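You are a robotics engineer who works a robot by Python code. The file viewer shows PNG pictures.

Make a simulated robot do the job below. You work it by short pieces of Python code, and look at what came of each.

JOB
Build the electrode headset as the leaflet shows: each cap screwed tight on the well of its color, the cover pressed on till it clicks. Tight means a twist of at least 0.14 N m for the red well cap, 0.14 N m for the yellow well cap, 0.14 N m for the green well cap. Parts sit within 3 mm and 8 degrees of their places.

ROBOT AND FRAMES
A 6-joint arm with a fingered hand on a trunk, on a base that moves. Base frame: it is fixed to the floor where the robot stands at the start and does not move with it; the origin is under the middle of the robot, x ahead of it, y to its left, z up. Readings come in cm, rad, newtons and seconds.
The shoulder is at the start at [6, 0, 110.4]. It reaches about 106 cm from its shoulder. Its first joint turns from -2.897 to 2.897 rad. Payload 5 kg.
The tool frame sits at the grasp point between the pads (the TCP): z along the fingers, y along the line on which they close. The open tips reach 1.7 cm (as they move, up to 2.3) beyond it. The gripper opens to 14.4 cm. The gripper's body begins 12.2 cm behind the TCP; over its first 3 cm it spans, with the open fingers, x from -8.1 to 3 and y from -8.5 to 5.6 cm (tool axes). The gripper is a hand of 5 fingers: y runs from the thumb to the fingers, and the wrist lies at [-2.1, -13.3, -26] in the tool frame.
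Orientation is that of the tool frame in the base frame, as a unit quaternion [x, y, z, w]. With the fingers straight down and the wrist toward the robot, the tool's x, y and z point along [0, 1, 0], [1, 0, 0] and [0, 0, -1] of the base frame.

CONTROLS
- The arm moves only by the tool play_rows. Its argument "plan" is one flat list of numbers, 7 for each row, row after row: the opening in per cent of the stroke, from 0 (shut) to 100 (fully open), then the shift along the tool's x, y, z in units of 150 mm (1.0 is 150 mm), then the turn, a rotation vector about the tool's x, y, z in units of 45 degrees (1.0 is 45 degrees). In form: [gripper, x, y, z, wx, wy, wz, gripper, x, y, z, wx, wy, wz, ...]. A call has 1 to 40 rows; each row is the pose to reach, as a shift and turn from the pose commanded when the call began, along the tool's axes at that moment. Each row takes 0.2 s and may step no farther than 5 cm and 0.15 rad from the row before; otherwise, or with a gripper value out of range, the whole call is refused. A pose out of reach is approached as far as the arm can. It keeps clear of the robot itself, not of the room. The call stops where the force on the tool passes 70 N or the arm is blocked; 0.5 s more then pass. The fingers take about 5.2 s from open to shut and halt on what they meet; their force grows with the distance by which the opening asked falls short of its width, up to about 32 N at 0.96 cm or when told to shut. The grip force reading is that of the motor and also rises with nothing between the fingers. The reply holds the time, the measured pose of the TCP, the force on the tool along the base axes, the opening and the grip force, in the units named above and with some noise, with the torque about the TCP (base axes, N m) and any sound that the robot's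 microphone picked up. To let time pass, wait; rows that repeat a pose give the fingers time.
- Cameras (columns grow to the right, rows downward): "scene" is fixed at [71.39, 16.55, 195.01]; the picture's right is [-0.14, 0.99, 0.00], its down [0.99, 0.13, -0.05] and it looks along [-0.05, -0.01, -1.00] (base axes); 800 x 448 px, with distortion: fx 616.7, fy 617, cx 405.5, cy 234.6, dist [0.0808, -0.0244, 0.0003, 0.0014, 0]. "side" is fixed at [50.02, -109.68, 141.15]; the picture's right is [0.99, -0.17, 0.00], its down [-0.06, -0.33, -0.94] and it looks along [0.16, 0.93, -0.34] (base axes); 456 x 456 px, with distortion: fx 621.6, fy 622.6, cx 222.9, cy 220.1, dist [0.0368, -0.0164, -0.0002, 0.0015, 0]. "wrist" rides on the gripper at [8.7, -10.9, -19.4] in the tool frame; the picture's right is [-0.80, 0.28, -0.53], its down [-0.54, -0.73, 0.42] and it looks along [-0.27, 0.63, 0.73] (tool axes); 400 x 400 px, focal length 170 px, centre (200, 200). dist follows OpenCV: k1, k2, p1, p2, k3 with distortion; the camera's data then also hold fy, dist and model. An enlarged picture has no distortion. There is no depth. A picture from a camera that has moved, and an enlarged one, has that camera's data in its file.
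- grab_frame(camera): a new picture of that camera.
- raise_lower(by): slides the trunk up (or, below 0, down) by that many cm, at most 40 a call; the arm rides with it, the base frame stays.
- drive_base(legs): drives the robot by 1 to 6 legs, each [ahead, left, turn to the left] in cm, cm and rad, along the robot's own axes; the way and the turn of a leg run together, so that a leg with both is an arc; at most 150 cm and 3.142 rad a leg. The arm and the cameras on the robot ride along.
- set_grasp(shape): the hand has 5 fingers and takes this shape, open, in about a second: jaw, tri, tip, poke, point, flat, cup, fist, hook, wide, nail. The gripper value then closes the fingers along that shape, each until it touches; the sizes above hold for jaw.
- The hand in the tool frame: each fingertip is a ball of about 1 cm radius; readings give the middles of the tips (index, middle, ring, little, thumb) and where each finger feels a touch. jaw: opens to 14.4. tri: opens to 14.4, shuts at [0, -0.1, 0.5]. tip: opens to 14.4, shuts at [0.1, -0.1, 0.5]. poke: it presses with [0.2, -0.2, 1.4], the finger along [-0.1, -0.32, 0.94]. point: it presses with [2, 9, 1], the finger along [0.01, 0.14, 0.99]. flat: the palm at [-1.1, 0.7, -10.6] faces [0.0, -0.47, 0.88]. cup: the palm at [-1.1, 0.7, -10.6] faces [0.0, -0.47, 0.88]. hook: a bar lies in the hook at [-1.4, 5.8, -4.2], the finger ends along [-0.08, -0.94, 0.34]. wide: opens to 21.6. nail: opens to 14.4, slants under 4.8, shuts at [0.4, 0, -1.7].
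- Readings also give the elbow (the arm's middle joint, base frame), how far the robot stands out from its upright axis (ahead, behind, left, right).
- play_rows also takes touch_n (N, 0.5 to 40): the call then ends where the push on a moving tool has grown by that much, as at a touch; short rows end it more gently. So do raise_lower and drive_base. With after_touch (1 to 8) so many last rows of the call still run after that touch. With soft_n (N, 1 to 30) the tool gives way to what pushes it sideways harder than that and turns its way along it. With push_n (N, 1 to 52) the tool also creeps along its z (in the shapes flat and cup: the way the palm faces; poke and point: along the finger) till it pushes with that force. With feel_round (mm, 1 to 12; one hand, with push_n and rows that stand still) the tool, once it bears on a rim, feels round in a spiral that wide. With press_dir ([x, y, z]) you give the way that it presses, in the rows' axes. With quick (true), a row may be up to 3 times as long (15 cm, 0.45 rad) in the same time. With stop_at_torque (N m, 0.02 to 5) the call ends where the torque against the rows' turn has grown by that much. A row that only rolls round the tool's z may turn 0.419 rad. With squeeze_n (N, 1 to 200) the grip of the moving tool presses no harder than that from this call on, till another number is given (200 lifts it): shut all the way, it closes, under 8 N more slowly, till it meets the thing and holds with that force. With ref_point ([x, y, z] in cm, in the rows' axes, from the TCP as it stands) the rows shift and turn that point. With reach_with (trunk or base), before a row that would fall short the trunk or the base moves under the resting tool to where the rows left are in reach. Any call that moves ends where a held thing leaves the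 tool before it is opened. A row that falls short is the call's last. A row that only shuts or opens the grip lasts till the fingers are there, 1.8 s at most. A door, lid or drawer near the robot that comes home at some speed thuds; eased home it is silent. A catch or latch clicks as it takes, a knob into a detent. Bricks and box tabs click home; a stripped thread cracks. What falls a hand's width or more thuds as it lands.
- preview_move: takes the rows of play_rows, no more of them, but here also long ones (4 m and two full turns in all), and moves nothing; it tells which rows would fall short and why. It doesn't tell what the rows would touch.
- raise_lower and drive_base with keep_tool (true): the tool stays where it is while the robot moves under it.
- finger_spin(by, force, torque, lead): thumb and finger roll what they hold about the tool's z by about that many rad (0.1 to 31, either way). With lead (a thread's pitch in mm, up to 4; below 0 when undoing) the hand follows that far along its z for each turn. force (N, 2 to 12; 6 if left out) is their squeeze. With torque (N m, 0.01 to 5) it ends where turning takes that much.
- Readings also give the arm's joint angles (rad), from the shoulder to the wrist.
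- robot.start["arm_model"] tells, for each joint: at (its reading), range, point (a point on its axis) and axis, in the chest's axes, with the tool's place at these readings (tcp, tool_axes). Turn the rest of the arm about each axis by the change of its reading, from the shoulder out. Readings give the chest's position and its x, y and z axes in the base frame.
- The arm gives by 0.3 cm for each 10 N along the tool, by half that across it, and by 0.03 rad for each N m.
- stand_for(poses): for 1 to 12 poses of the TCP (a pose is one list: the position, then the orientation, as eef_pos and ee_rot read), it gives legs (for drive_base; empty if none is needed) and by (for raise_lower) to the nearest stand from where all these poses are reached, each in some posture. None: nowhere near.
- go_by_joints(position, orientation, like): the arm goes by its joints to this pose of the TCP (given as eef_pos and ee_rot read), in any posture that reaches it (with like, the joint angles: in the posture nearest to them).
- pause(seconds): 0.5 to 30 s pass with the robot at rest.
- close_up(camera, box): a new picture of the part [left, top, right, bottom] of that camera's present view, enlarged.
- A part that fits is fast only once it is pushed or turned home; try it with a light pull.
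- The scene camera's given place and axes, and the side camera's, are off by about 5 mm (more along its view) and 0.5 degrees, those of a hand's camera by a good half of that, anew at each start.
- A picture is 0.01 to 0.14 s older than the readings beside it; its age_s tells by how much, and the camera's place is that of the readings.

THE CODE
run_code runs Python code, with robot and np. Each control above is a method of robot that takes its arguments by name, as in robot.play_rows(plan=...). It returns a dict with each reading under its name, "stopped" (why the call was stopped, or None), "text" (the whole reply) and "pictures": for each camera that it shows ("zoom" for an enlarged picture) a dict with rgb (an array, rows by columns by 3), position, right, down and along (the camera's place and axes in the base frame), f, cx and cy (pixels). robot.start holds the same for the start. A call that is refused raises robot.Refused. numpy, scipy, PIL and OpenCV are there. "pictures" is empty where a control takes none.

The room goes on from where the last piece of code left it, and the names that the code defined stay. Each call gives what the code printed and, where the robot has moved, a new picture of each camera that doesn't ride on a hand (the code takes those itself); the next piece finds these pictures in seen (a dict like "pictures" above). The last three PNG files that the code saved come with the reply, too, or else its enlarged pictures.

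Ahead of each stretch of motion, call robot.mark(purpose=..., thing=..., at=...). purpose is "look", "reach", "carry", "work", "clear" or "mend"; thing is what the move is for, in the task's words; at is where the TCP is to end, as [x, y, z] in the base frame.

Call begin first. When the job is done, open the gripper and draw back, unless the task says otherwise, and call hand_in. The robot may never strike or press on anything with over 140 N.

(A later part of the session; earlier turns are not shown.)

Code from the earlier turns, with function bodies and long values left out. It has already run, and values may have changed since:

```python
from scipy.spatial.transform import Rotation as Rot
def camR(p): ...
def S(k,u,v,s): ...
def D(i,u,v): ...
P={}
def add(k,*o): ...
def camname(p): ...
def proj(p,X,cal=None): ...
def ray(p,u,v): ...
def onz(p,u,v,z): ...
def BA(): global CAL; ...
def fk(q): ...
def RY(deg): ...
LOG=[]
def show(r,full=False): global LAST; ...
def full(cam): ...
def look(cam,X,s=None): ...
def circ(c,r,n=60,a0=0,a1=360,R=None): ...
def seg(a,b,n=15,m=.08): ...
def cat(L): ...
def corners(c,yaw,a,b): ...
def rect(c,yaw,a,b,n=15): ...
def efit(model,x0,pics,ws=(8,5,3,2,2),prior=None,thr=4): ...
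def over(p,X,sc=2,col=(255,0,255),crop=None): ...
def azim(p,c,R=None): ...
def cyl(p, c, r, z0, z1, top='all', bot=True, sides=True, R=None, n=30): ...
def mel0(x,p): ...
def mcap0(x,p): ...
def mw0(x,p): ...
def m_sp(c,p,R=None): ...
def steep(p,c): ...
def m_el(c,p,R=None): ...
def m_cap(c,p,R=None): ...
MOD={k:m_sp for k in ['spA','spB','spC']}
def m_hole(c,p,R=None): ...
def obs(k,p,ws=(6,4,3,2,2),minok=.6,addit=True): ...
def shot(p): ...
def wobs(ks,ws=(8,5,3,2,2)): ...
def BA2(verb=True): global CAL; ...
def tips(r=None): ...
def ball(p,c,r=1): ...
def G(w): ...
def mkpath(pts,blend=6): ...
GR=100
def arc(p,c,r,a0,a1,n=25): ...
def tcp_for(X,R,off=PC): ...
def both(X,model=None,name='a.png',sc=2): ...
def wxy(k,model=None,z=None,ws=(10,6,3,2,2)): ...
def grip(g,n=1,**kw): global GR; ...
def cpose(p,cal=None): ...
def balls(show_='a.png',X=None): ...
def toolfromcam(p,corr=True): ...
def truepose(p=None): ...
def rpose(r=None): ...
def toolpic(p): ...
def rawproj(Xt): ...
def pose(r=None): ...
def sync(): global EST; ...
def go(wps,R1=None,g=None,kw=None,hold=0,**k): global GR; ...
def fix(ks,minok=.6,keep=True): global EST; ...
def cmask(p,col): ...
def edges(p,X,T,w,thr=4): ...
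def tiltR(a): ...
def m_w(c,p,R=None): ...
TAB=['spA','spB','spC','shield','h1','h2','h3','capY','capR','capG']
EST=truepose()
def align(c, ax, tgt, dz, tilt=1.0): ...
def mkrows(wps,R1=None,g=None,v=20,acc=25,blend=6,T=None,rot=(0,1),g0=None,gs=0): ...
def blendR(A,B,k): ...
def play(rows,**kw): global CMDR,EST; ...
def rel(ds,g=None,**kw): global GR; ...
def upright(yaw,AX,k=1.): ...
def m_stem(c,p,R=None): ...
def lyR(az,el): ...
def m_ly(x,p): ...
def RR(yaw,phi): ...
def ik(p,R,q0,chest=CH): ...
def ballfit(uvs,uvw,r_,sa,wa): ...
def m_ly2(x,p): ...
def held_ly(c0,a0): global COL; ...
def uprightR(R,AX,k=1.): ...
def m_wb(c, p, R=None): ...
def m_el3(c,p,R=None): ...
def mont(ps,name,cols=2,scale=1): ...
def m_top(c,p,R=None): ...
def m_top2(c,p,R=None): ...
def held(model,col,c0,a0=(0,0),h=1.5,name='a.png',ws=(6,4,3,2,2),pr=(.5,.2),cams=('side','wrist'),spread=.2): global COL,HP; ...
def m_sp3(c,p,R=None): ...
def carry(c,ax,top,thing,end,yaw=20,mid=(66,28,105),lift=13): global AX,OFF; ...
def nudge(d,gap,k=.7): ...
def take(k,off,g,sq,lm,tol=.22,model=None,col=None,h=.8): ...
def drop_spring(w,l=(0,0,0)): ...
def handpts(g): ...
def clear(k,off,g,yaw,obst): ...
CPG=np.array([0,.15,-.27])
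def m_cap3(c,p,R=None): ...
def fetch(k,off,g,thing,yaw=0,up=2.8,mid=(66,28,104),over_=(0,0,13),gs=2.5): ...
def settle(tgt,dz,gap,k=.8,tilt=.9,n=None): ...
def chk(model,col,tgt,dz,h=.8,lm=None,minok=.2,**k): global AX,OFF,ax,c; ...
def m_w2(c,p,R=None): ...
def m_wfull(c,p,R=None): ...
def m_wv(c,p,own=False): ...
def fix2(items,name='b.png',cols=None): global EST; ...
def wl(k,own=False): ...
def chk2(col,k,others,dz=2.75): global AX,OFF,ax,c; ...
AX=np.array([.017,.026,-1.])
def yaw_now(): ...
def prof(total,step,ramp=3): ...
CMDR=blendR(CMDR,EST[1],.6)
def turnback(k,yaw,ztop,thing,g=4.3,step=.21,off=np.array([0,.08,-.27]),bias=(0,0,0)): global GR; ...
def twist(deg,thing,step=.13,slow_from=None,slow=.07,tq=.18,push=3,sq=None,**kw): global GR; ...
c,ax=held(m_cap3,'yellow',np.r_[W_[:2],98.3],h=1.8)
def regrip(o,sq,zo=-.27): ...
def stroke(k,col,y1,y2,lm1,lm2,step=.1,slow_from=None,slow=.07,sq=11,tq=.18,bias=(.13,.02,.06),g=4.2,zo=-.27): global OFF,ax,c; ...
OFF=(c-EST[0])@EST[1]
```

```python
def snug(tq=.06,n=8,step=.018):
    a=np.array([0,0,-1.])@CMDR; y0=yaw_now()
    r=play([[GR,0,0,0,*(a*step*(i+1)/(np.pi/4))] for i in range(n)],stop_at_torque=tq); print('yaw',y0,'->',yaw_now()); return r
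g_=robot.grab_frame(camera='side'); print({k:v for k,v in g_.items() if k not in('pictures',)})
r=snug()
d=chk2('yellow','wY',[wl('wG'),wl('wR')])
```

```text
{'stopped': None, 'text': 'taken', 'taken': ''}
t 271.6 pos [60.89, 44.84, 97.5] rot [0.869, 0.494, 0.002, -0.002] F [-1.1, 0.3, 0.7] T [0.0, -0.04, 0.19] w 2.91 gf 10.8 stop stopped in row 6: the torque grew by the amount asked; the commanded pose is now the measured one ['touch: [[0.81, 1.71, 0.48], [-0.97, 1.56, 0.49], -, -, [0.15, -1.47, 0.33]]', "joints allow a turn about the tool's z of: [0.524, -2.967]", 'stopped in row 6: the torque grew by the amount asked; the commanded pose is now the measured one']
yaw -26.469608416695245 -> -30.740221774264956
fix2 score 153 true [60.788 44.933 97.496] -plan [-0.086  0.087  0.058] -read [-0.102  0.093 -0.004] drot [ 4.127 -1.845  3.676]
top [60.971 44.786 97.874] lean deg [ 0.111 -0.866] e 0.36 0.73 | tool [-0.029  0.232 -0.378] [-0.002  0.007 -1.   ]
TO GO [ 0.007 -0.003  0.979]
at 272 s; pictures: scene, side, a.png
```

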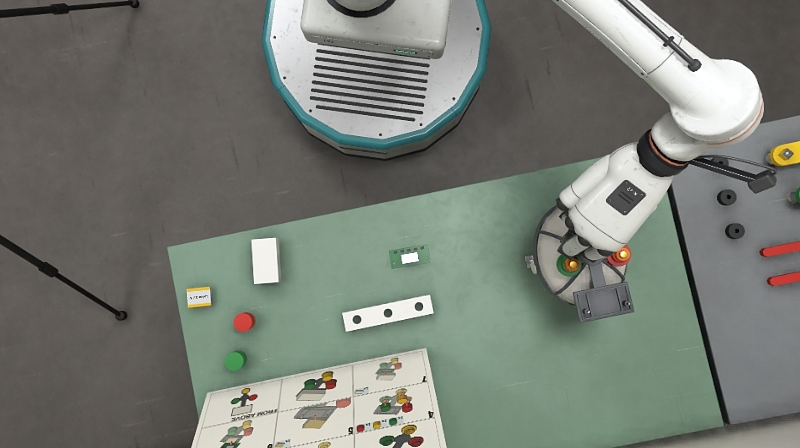

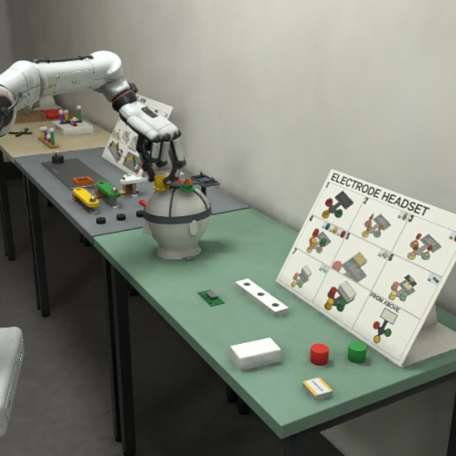

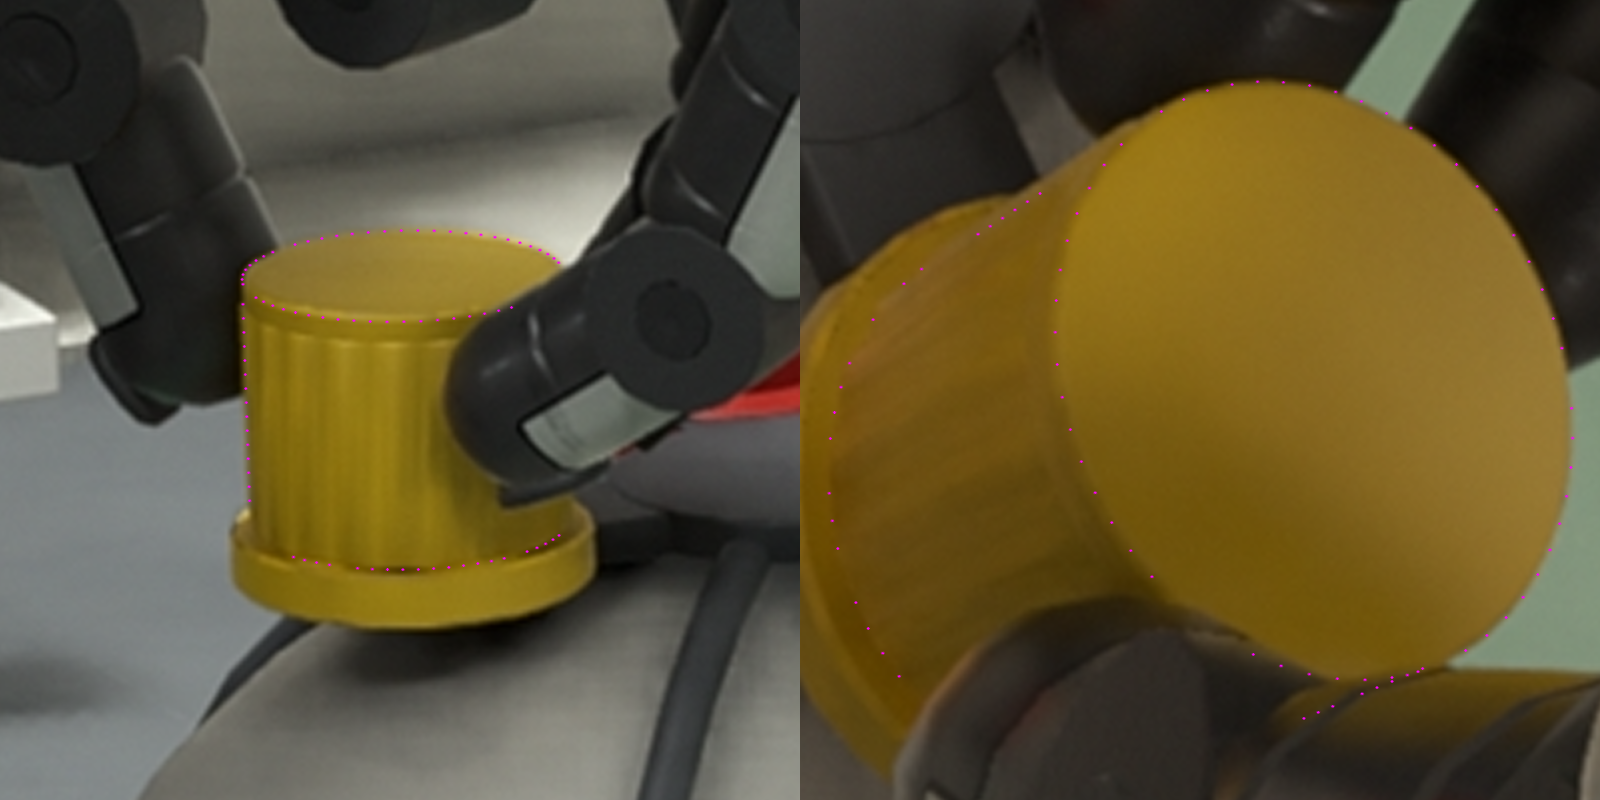

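```python
P['cY']=np.r_[P['wY'][:2],97.87]
for y in (-50,-40,-30,-20,-10,0,10,20,30,45,60):
    print(y,clear('capR',CPG,4.8,y,[('capG',1.71),('bat',2.8),('cover',4.5)]),clear('capG',CPG,4.8,y,[('bat',2.8)]))
CH=np.array(LAST['chest position'])
for k in ('wR','wG'):
    for ys in (range(20,141,10),range(20,-71,-10)):
        q0=np.array([-0.84,0.18,0.,1.5,-0.65,1.06,0.35])
        for y in ys:
            q0,e=ik(tcp_for(P[k]+[0,0,2],RY(y),np.array([0,.09,-.24])),RY(y),q0,CH)
            if y>85 or y<-15: print(k,y,q0.round(2),round(e,2))
```

```text
-50 {'leaf': 7.8, 'capG': 1.6, 'bat': 3.7, 'cover': 3.4} {'leaf': 2.0, 'bat': 7.1}
-40 {'leaf': 7.5, 'capG': 1.2, 'bat': 4.2, 'cover': 2.9} {'leaf': 1.6, 'bat': 7.2}
-30 {'leaf': 7.2, 'capG': 0.7, 'bat': 4.7, 'cover': 2.5} {'leaf': 1.3, 'bat': 7.6}
-20 {'leaf': 6.9, 'capG': 0.6, 'bat': 5.3, 'cover': 2.2} {'leaf': 1.0, 'bat': 8.1}
-10 {'leaf': 6.6, 'capG': -0.0, 'bat': 5.6, 'cover': 2.1} {'leaf': 0.8, 'bat': 7.8}
0 {'leaf': 6.1, 'capG': -0.4, 'bat': 5.3, 'cover': 2.3} {'leaf': 0.2, 'bat': 7.2}
10 {'leaf': 5.7, 'capG': -0.4, 'bat': 4.7, 'cover': 2.5} {'leaf': -0.2, 'bat': 6.6}
20 {'leaf': 5.4, 'capG': -0.4, 'bat': 4.1, 'cover': 3.0} {'leaf': -0.4, 'bat': 6.2}
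30 {'leaf': 5.3, 'capG': -0.0, 'bat': 3.5, 'cover': 3.6} {'leaf': -0.6, 'bat': 5.9}
45 {'leaf': 5.4, 'capG': 1.2, 'bat': 2.9, 'cover': 4.7} {'leaf': -0.5, 'bat': 5.9}
60 {'leaf': 5.8, 'capG': 2.4, 'bat': 2.5, 'cover': 5.7} {'leaf': -0.0, 'bat': 6.2}
wR 90 [-0.62  0.6   0.    0.91  0.1   1.51 -1.46] 0.0
wR 100 [-0.6   0.7   0.    0.74  0.07  1.71 -1.67] 0.03
wR 110 [-0.6   0.83  0.    0.54 -0.    1.93 -1.88] 0.31
wR 120 [-0.59  0.94  0.    0.36 -0.08  2.14 -2.09] 1.29
wR 130 [-0.6   0.99  0.    0.27 -0.16  2.3  -2.3 ] 2.76
wR 140 [-0.6   1.01  0.    0.24 -0.25  2.43 -2.53] 4.33
wR -20 [-0.96  0.62  0.    0.88 -1.18  1.78  0.77] 0.0
wR -30 [-0.98  0.73  0.    0.69 -1.32  2.01  0.76] 0.0
wR -40 [-0.98  0.88  0.    0.45 -1.51  2.3   0.67] 0.31
wR -50 [-0.98  0.97  0.    0.29 -1.7   2.55  0.59] 1.53
wR -60 [-0.98  0.99  0.    0.27 -1.83  2.71  0.59] 3.12
wR -70 [-0.97  0.97  0.    0.32 -1.89  2.82  0.67] 4.78
wG 90 [-0.49  0.53  0.    1.02  0.13  1.55 -1.61] 0.0
wG 100 [-0.48  0.63  0.    0.87  0.08  1.74 -1.81] 0.0
wG 110 [-0.48  0.74  0.    0.68 -0.01  1.97 -2.02] 0.06
wG 120 [-0.48  0.87  0.    0.47 -0.12  2.21 -2.24] 0.56
wG 130 [-0.49  0.95  0.    0.33 -0.24  2.42 -2.48] 1.75
wG 140 [-0.5   0.98  0.    0.29 -0.37  2.58 -2.74] 3.22
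wG -20 [-0.86  0.45  0.    1.13 -1.09  1.6   0.81] 0.0
wG -30 [-0.87  0.53  0.    1.02 -1.2   1.79  0.86] 0.0
wG -40 [-0.88  0.63  0.    0.87 -1.31  2.01  0.87] 0.0
wG -50 [-0.88  0.75  0.    0.67 -1.47  2.27  0.81] 0.02
wG -60 [-0.88  0.87  0.    0.46 -1.7   2.57  0.67] 0.52
wG -70 [-0.87  0.91  0.    0.4  -1.87  2.79  0.62] 1.93
at 272 s; pictures: none, as the robot has not moved
```

```python
for t in LOG[:6]: print([l for l in t.split('\n') if l.startswith(('clock','chest pos'))])
def rng(k,ch,elb=.75):
    out=[]
    for ys in (range(20,200,5),range(20,-160,-5)):
        q0=np.array([-0.84,0.18,0.,1.5,-0.65,1.06,0.35]); last=None; mx=0
        for i,y in enumerate(ys):
            q1,e=ik(P[k]+[0,0,1.8],RY(y),q0,ch)
            if i: mx=max(mx,np.abs(q1-q0).max()/np.radians(5))
            q0=q1
            if e>.05 or q0[3]<elb or np.any(np.abs(q0[[4,5,6]])>2.7): break
            last=(y,q0.round(2).tolist(),round(mx,1))
        out.append(last)
    return out
for dz in (0,10,20,26):
    for k in ('wR','wG'): print(dz,k,rng(k,CH+[0,0,dz]))
    for k,y in (('capR',-42),('capG',-45),('bat',13),('bat',-77),('board',17),('cover',-78)):
        q,e=ik(P[k],RY(y),np.array([0.058,0.375,0.0,1.717,0.204,0.506,-0.618]),CH+[0,0,dz]); print('    ',k,y,q.round(2),round(e,2))
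```

```text
['clock: 0.9', 'chest position: [-0.03, 0.03, 110.42]']
['clock: 2.4', 'chest position: [9.02, 0.01, 110.31]']
['clock: 5.4', 'chest position: [8.85, 0.07, 90.34]']
['clock: 9.0', 'chest position: [8.87, 0.08, 90.34]']
['clock: 11.7', 'chest position: [8.88, 0.07, 90.34]']
['clock: 12.2', 'chest position: [8.88, 0.07, 90.34]']
0 wR [(95, [-0.61, 0.65, 0.0, 0.83, 0.09, 1.6, -1.57], np.float64(1.6)), (-25, [-0.97, 0.67, 0.0, 0.79, -1.24, 1.89, 0.77], np.float64(1.3))]
0 wG [(105, [-0.48, 0.68, 0.0, 0.77, 0.04, 1.85, -1.92], np.float64(1.7)), (-45, [-0.88, 0.68, 0.0, 0.78, -1.38, 2.13, 0.85], np.float64(1.4))]
     capR -42 [ 0.08  0.53  0.    1.49 -0.83  0.8   0.85] 0.0
     capG -45 [ 0.07  0.76  0.    1.12 -0.82  0.98  0.75] 0.0
     bat 13 [ 0.45  0.58  0.    1.46  0.43  0.79 -1.29] 0.0
     bat -77 [ 0.14  0.63  0.    1.36 -1.05  1.2   1.23] 0.0
     board 17 [-0.26  0.16  0.    2.09  0.01  0.3  -0.19] 0.0
     cover -78 [-0.06  0.38  0.    1.71 -1.09  1.26  1.44] 0.0
10 wR [(115, [-0.6, 0.82, 0.0, 0.8, 0.11, 1.73, -2.0], np.float64(2.0)), (-45, [-0.98, 0.84, 0.0, 0.75, -1.32, 2.05, 1.05], np.float64(1.4))]
10 wG [(120, [-0.49, 0.8, 0.0, 0.83, 0.05, 1.88, -2.24], np.float64(2.1)), (-60, [-0.88, 0.8, 0.0, 0.83, -1.36, 2.15, 1.14], np.float64(1.5))]
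     capR -42 [ 0.08  0.65  0.    1.56 -0.96  0.62  1.11] 0.0
     capG -45 [ 0.07  0.86  0.    1.2  -0.88  0.8   0.95] 0.0
     bat 13 [ 0.45  0.71  0.    1.51  0.65  0.63 -1.46] 0.0
     bat -77 [ 0.14  0.76  0.    1.42 -1.09  1.04  1.43] 0.0
     board 17 [-0.27  0.35  0.    2.13  0.4   0.03 -0.44] 0.3
     cover -78 [-0.05  0.52  0.    1.77 -1.13  1.09  1.67] 0.0
20 wR [(125, [-0.6, 0.95, 0.0, 0.82, 0.13, 1.71, -2.22], np.float64(2.6)), (-55, [-0.97, 0.97, 0.0, 0.78, -1.27, 2.01, 1.3], np.float64(1.3))]
20 wG [(135, [-0.5, 0.97, 0.0, 0.77, -0.02, 1.95, -2.54], np.float64(2.8)), (-75, [-0.86, 0.97, 0.0, 0.77, -1.31, 2.21, 1.38], np.float64(1.7))]
     capR -42 [ 0.08  0.82  0.    1.55  2.22 -0.51 -1.46] 0.0
     capG -45 [ 0.07  1.01  0.    1.19  2.51 -0.67 -1.64] 0.01
     bat 13 [ 0.45  0.88  0.    1.5   0.91  0.52 -1.7 ] 0.0
     bat -77 [ 0.14  0.93  0.    1.4   2.47 -0.92 -1.03] 0.0
     board 17 [-0.26  0.59  0.    2.11 -0.05 -0.24  0.14] 0.0
     cover -78 [-0.05  0.71  0.    1.77  2.44 -0.95 -0.74] 0.0
26 wR [(130, [-0.6, 1.04, 0.0, 0.79, 0.13, 1.7, -2.32], np.float64(3.3)), (-60, [-0.97, 1.07, 0.0, 0.75, -1.23, 1.99, 1.42], np.float64(1.3))]
26 wG [(140, [-0.51, 1.07, 0.0, 0.75, -0.03, 1.93, -2.63], np.float64(3.8)), (-80, [-0.85, 1.07, 0.0, 0.75, -1.25, 2.17, 1.51], np.float64(1.6))]
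     capR -42 [ 0.08  0.94  0.    1.52  2.04 -0.47 -1.28] 0.02
     capG -45 [ 0.07  1.12  0.    1.15  2.41 -0.62 -1.55] 0.04
     bat 13 [ 0.45  1.    0.    1.45  1.07  0.48 -1.85] 0.03
     bat -77 [ 0.14  1.04  0.    1.36  2.39 -0.87 -0.96] 0.0
     board 17 [-0.26  0.74  0.    2.06  0.02 -0.36  0.13] 0.0
     cover -78 [-0.05  0.84  0.    1.73  2.34 -0.89 -0.65] 0.0
at 272 s; pictures: none, as the robot has not moved
```

```python
robot.mark(purpose='clear',thing='yellow well cap',at=(EST[0]+[0,0,10]).tolist())
rel([[0,0,0]],G(4.5))
show(robot.raise_lower(by=10)); sync(); CH=np.array(LAST['chest position'])
def fetch2(k,off,g,thing,yaw,wps,up=2.8,rot=(.05,.85),gs=0,check=True):
    X=P[k]; R=RY(yaw); tgt=tcp_for(X,R,off)
    if check:
        o=obs(k,look('side',X),addit=False); o2=obs(k,look('scene',X),addit=False); print(o,o2)
        assert (o and o[-1] and max(np.abs(o[2]))<.15) or (o2 and o2[-1] and max(np.abs(o2[2]))<.15),'moved?'
    robot.mark(purpose='reach',thing=thing,at=tgt.tolist())
    go([np.array(w,float) for w in wps(tgt)]+[tgt+[0,0,up]],R,G(g),v=24,acc=28,blend=10,rot=rot,g0=GR,gs=gs)
fetch2('capR',CPG,4.9,'red well cap',-42,lambda t:[(66,26,107),t+[-1,1,14]],up=2.6)
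fix(['capR','capG','cover','bat','h1','h2','h3','shield'],minok=.5); print('in tool',(P['capR']-EST[0])@EST[1])
both(P['capR']-[0,0,.5],lambda p:MOD['capR'](P['capR'],p));
```

```text
t 273.1 pos [60.88, 44.83, 97.47] rot [0.87, 0.493, 0.001, -0.003] F [0.2, -0.1, -0.7] T [-0.03, -0.01, -0.04] w 4.39 gf 0.0 stop None ['mean force: [-0.17, 0.18, 0.28]', "joints allow a turn about the tool's z of: [0.524, -2.967]"]
t 274.9 pos [60.82, 44.78, 107.51] rot [0.87, 0.493, 0.001, -0.003] F [0.1, -0.3, -0.3] T [0.04, 0.01, -0.03] w 4.37 gf 0.1 stop None []
('capR', 'side', [-0.0, -0.0], 0.26, 0.98, True) ('capR', 'scene', [0.0, -0.0], 0.43, 1.0, True)
t 279.8 pos [85.22, -11.7, 81.04] rot [0.914, 0.406, 0.001, -0.002] F [0.3, 1.2, -0.6] T [0.0, -0.02, 0.0] w 4.73 gf 0.0 stop None ["joints allow a turn about the tool's z of: [1.396, -0.349]"]
fix {'capG': 0.1} bad [('capR', 0.66, 0.92), ('cover', 0.29, 0.5), ('bat', nan, 0.0)] 
   true [ 85.282 -11.668  80.999] -plan [-0.361  0.067 -0.248] -read [ 0.062  0.032 -0.041] -cam [-0.052  0.129 -0.107] drot [6.632 1.419 0.401]
in tool [0.187 0.477 2.079]
at 280 s; pictures: scene, side, a.png
```

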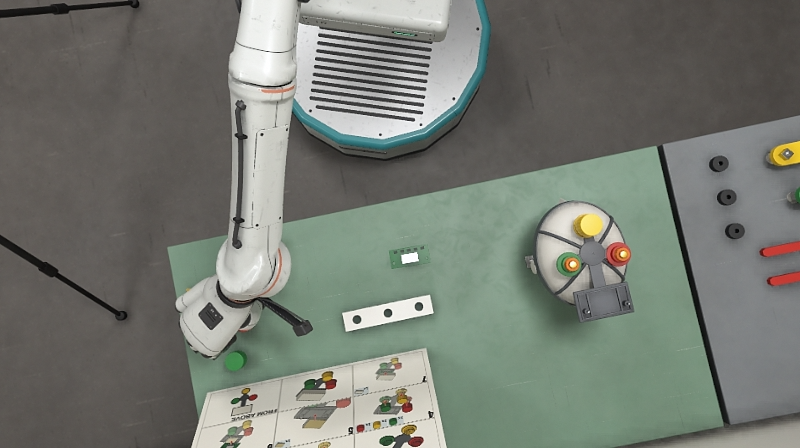

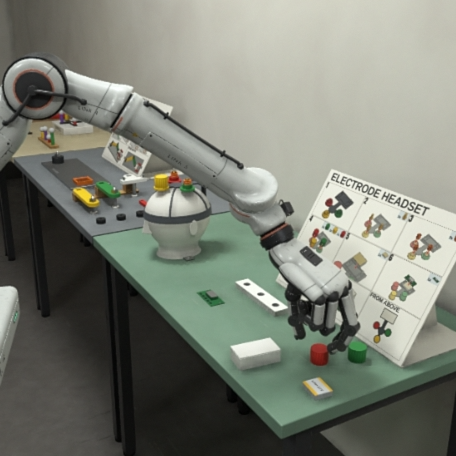

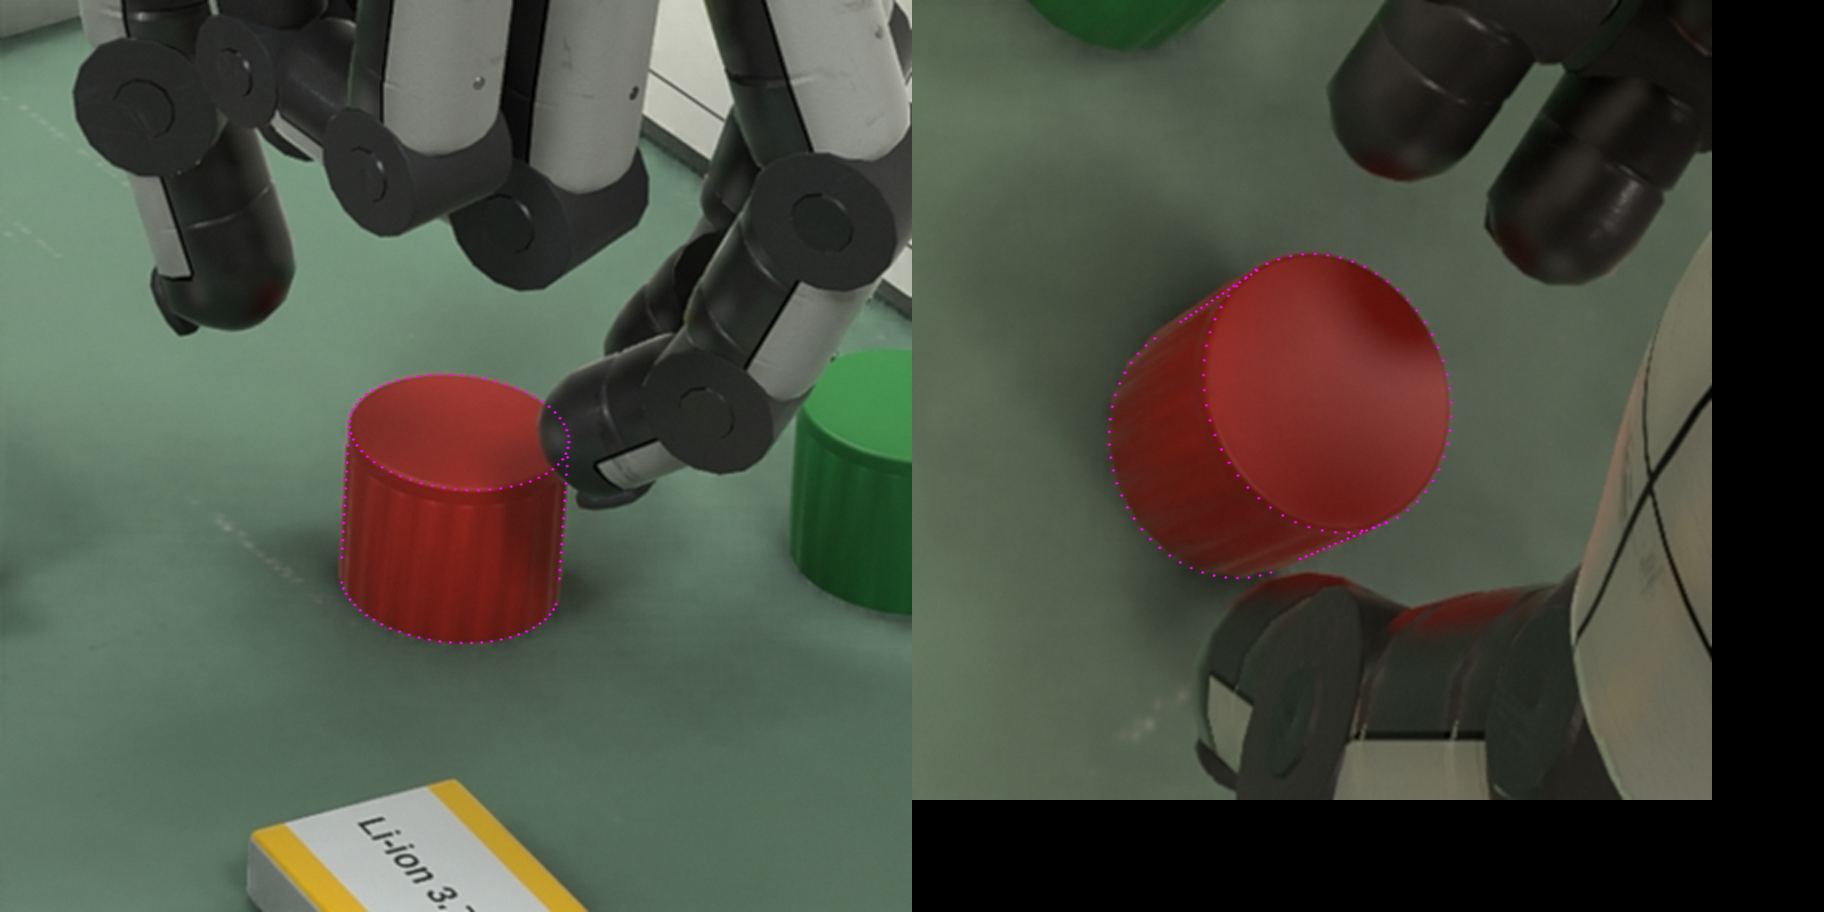

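```python
def lmk(k): return (P[k],lambda p:MOD[k](P[k],p))
def take2(k,off,g,sq,lm,tol=.25):
    X=P[k]; tgt=tcp_for(X,EST[1],off); d=tgt-EST[0]; tgt[:2]-=np.clip(.25*d[:2],-.1,.1)
    go([tgt+[0,0,-d[2]*.55],tgt],None,G(g),v=4,acc=6,blend=.8)
    fix2([lmk(a) for a in lm],name=None); e=(X-EST[0])@EST[1]-off; print('err',e,LAST['fingertips'])
    if np.linalg.norm(e[:2])<tol and abs(e[2])<.25:
        rel([[0,0,0]],0,squeeze_n=sq); print(LAST['fingertips']); return True
    both(X-[0,0,.5],lambda p:MOD[k](X,p)); return False
fix2([lmk('capR'),lmk('capG')],name=None)
if take2('capR',np.array([0,.1,-.27]),4.9,11,['capR','capG']):
    fix2([lmk('capG'),lmk('capR')],name=None); c,ax=held(m_cap3,'red',P['capR'],h=1.3)
```

```text
fix2 score 147 true [ 85.241 -11.57   81.13 ] -plan [-0.041  0.098  0.131] -read [0.021 0.13  0.09 ] drot [-2.874  4.346 -2.494]
t 281.5 pos [85.67, -11.85, 78.45] rot [0.914, 0.406, 0.001, -0.003] F [0.0, 0.1, 0.6] T [-0.01, 0.0, 0.0] w 4.73 gf 0.1 stop None ["joints allow a turn about the tool's z of: [1.396, -0.349]"]
fix2 score 142 true [ 85.621 -11.643  78.584] -plan [ 0.042  0.075 -0.064] -read [-0.049  0.207  0.134] drot [-3.234  2.081 -0.871]
err [-0.053  0.126 -0.064] [[1.29, 3.46, 0.65], [-1.29, 3.5, 0.58], [-3.51, -1.06, -7.89], [-5.25, -1.23, -8.82], [-0.06, -3.44, 0.54]]
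t 283.2 pos [85.72, -11.89, 78.52] rot [0.914, 0.406, 0.001, -0.002] F [0.1, 0.8, -0.1] T [0.0, -0.02, 0.02] w 2.32 gf 8.0 stop None ['mean force: [0.06, 0.17, 0.06]', 'touch: [[0.84, 1.64, 0.61], [-0.89, 1.47, 0.64], -, -, [0.11, -1.54, 0.54]]', "joints allow a turn about the tool's z of: [1.396, -0.349]"]
[[1.18, 2.33, 0.6], [-1.32, 2.21, 0.55], [-3.56, -1.05, -8.55], [-5.09, -1.05, -9.41], [0.11, -2.57, 0.55]]
fix2 score 125 true [ 85.653 -11.712  78.584] -plan [ 0.032 -0.068 -0.   ] -read [-0.067  0.178  0.064] drot [-2.961  4.219  0.977]
top [ 85.738 -11.827  78.947] lean deg [ 0.293 -0.619] e 0.32 0.65 | tool [-0.029  0.139 -0.364] [-0.006  0.007 -1.   ]
at 283 s; pictures: scene, side, a.png
```

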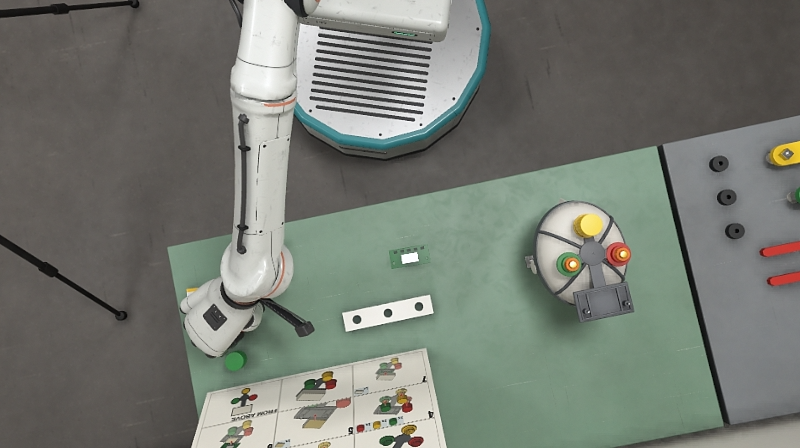

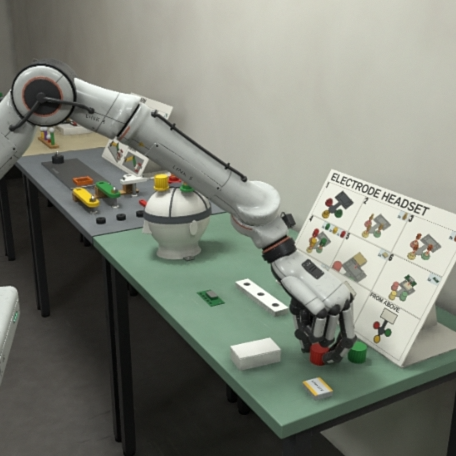

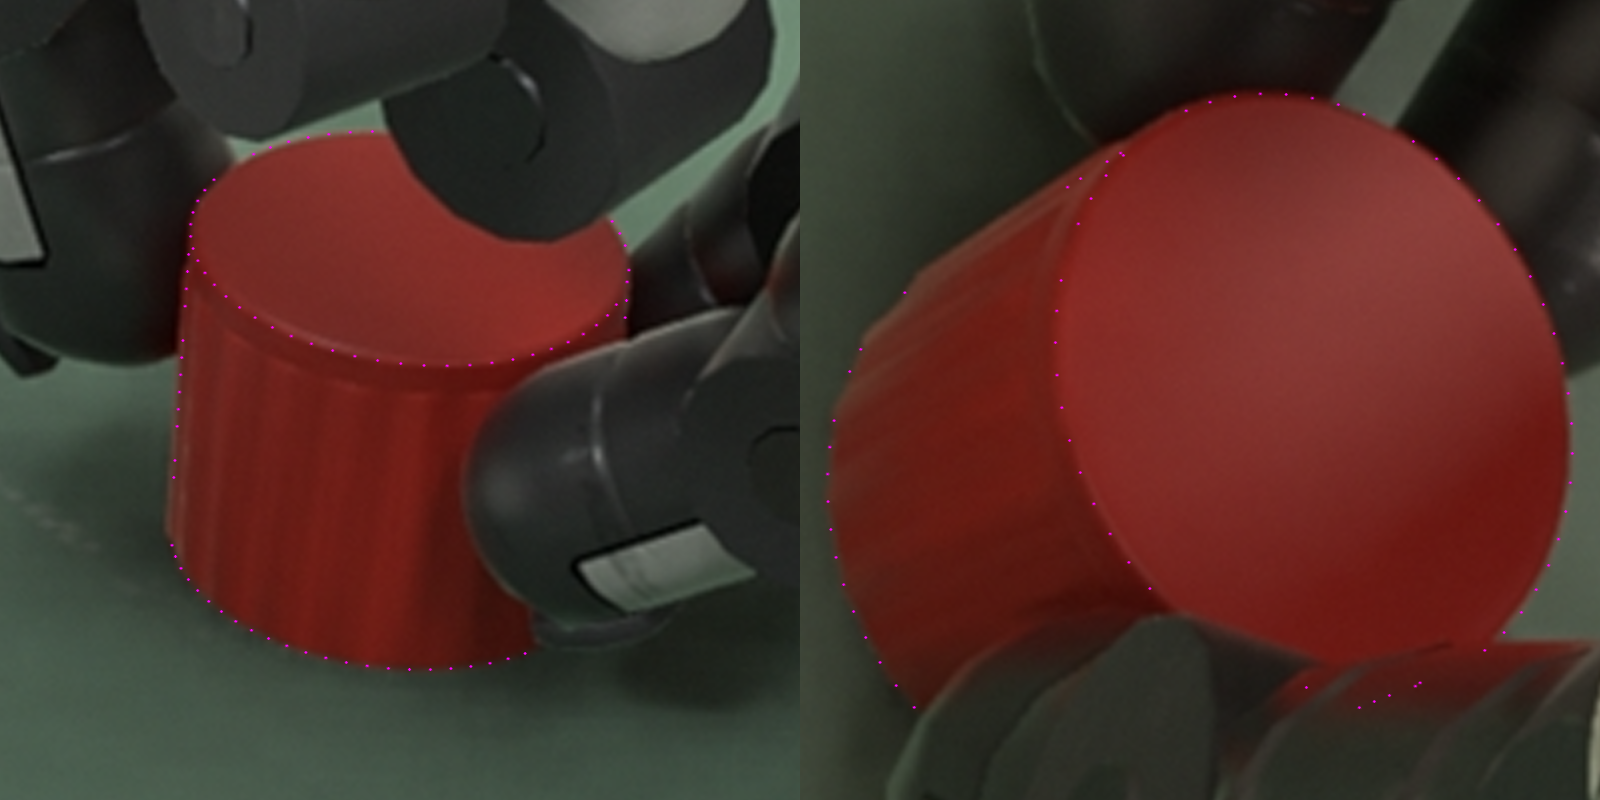

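```python
def jcheck(rows):
    q=np.array(LAST['joint angles']); Q=[q]; E=[]
    for r_ in rows:
        p=EST[0]+CMDR@r_[1:4]*15; R=CMDR@Rot.from_rotvec(r_[4:]*np.pi/4).as_matrix(); q,e=ik(p,R,q,CH); Q.append(q); E.append(e)
    Q=np.array(Q); out=dict(n=len(rows),q6min=np.abs(Q[:,5]).min().round(2),elbmin=Q[:,3].min().round(2),step=np.abs(np.diff(Q[1:],axis=0)).max(0).round(2),err=round(max(E),2)); print(out); return out
def carry2(top,thing,end,yaw,mid=(68,24,106),lift=13,R=None,rot=(.1,.85),above=5.5):
    global OFF,AX
    OFF=(c-EST[0])@EST[1]; AX=ax@EST[1]; R=upright(yaw,AX) if R is None else R; hov=tcp_for(top,R,OFF); p0=EST[0]
    wps=[p0+[0,0,lift],np.array(mid,float),hov+[0,0,above],hov]; k=dict(v=24,acc=26,blend=10,rot=rot)
    o=jcheck(mkrows(wps,R,GR,**k)); assert o['q6min']>.15 and o['err']<.3
    robot.mark(purpose='carry',thing=thing,at=(hov-[0,0,end]).tolist()); return go(wps,R,**k)
TAB.remove('capR'); W_=P['wR']
ax=EST[1]@np.array([.006,.018,-1.]); ax/=np.linalg.norm(ax); c=EST[0]+EST[1]@np.array([-.02,.11,-.33])
carry2(W_+[0,0,1.42+.6+2.75],'red well cap',2.4,112)
capY=(P['cY']-[0,0,1.5],lambda p:cat([m_cap3(P['cY'],p),m_wv(P['wY'],p,True)]))
d=chk2('red','wR',[wl('wG'),capY])
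```

```text
{'n': 33, 'q6min': np.float64(0.62), 'elbmin': np.float64(0.68), 'step': array([0.05, 0.1 , 0.  , 0.16, 0.15, 0.13, 0.23]), 'err': np.float64(0.01)}
t 290.5 pos [65.43, 50.2, 100.44] rot [-0.189, 0.982, 0.008, -0.006] F [0.9, -0.6, -0.1] T [0.0, -0.02, 0.01] w 2.46 gf 8.3 stop None ['touch: [[0.8, 1.48, 0.48], [-0.87, 1.5, 0.62], -, -, [0.15, -1.69, 0.39]]', "joints allow a turn about the tool's z of: [2.793, -0.175]"]
fix2 score 238 true [ 65.263  50.293 100.454] -plan [ 0.422 -0.016 -0.088] -read [-0.167  0.093  0.014] drot [ 1.177 -0.655  0.326]
top [ 65.257  50.442 100.796] lean deg [ 1.434 -0.503] e 0.35 0.62 | tool [-0.047  0.147 -0.339] [-0.012  0.001 -1.   ]
TO GO [-0.366 -0.052 -1.943]
at 290 s; pictures: scene, side, a.png
```

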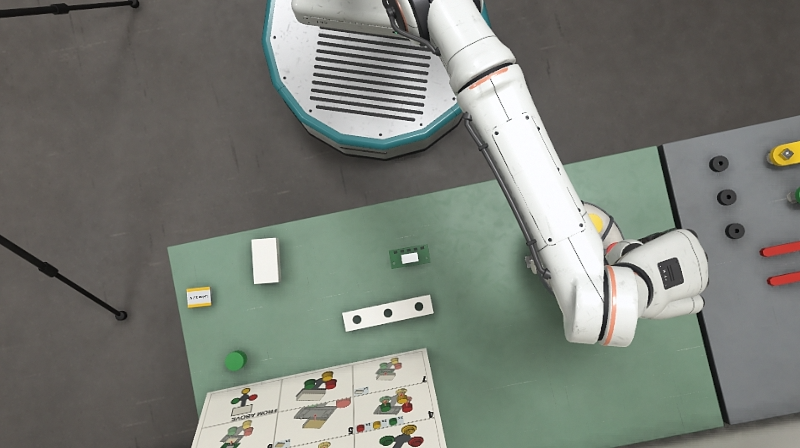

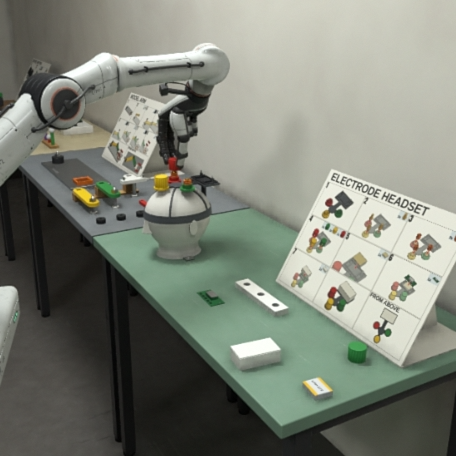

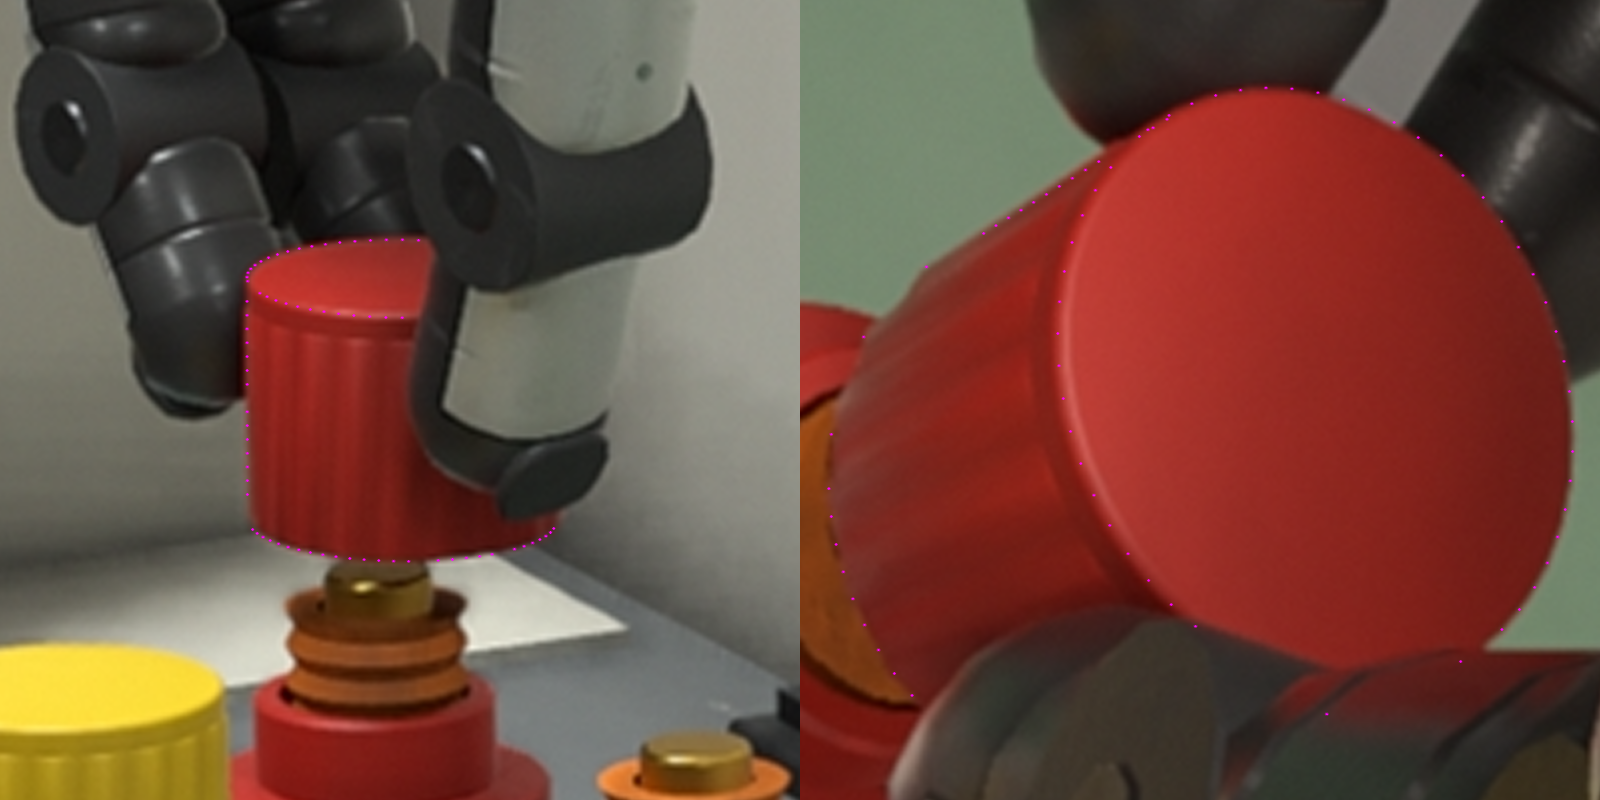

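```python
settle(W_,2.75,.35,k=.75,tilt=.8)
d=chk2('red','wR',[wl('wG'),capY])
```

```text
ref [65.188 50.466 98.047] to go [-0.366 -0.052 -1.593]
t 292.4 pos [64.91, 50.11, 99.11] rot [-0.188, 0.982, 0.006, 0.003] F [-0.7, -1.7, 0.4] T [0.02, -0.01, 0.03] w 2.47 gf 8.2 stop None ['touch: [[0.85, 1.47, 0.52], [-0.89, 1.54, 0.61], -, -, [0.1, -1.63, 0.34]]', "joints allow a turn about the tool's z of: [2.793, -0.175]"]
fix2 score 219 true [64.809 50.241 99.006] -plan [-0.144 -0.027  0.142] -read [-0.101  0.131 -0.104] drot [-1.053  0.002  1.899]
top [64.799 50.398 99.338] lean deg [ 0.433 -0.358] e 0.35 0.63 | tool [-0.052  0.153 -0.331] [-0.012  0.001 -1.   ]
TO GO [ 0.044 -0.    -0.484]
at 292 s; pictures: scene, side, a.png
```

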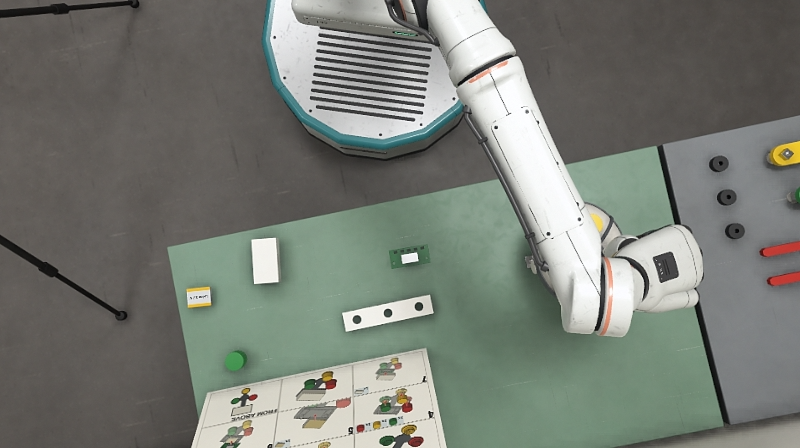

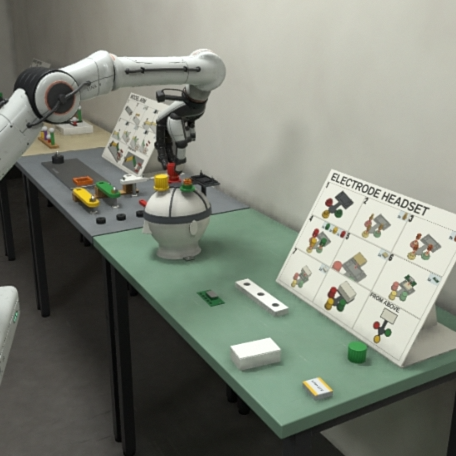

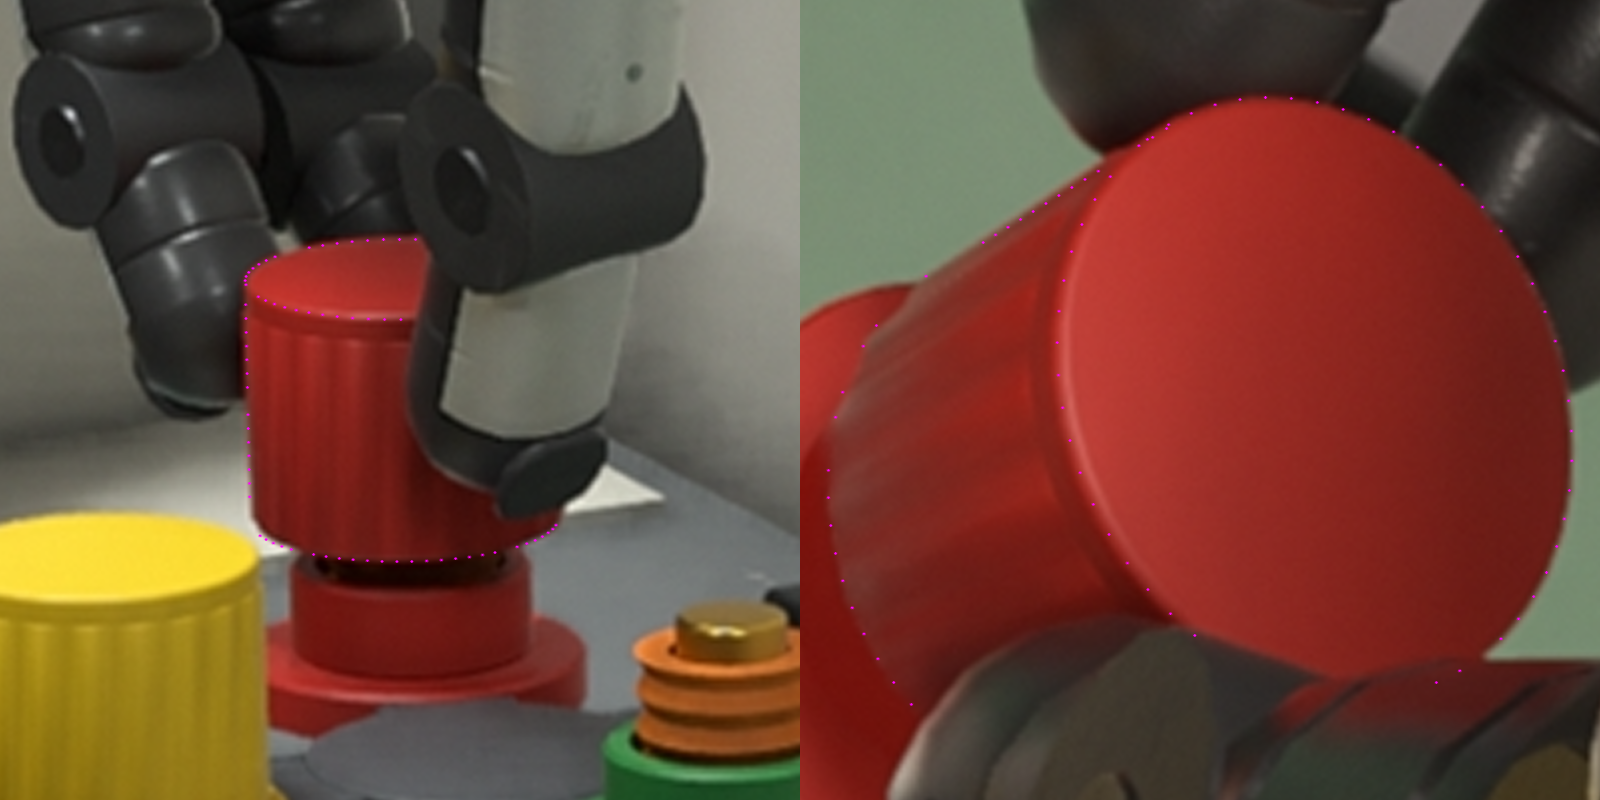

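```python
r=rel([[.03,0,-.12],[.05,0,-.3],[.06,0,-.5],[.06,0,-.7],[.06,0,-.9],[.06,0,-1.05],[.06,0,-1.2],[.06,0,-1.35]],touch_n=3)
d=chk2('red','wR',[wl('wG'),capY])
if d[2]>.3 and np.linalg.norm(d[:2])<.08:
    CMDR=blendR(CMDR,EST[1],.6)
    r=twist(157,'red well cap',step=.145)
    d=chk2('red','wR',[wl('wG'),capY])
```

```text
t 294.1 pos [64.85, 50.14, 98.53] rot [-0.189, 0.982, 0.006, 0.004] F [0.9, 0.3, 1.2] T [0.03, -0.05, 0.01] w 2.52 gf 11.2 stop stopped in row 6: the force on the tool changed by as much as was asked; the commanded pose now lies on the row's line, as far along as the tool got ['touch: [[0.87, 1.47, 0.55], [-0.85, 1.47, 0.63], -, -, [0.03, -1.6, 0.41]]', "joints allow a turn about the tool's z of: [2.967, -0.175]", "stopped in row 6: the force on the tool changed by as much as was asked; the commanded pose now lies on the row's line, as far along as the tool got"]
fix2 score 217 true [64.784 50.117 98.441] -plan [ 0.052 -0.037 -0.007] -read [-0.066 -0.023 -0.089] drot [ 0.015  1.435 -0.294]
top [64.776 50.274 98.831] lean deg [ 0.752 -0.721] e 0.36 0.6 | tool [-0.054  0.153 -0.389] [-0.016 -0.006 -1.   ]
TO GO [0.082 0.106 0.022]
at 294 s; pictures: scene, side, a.png
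```

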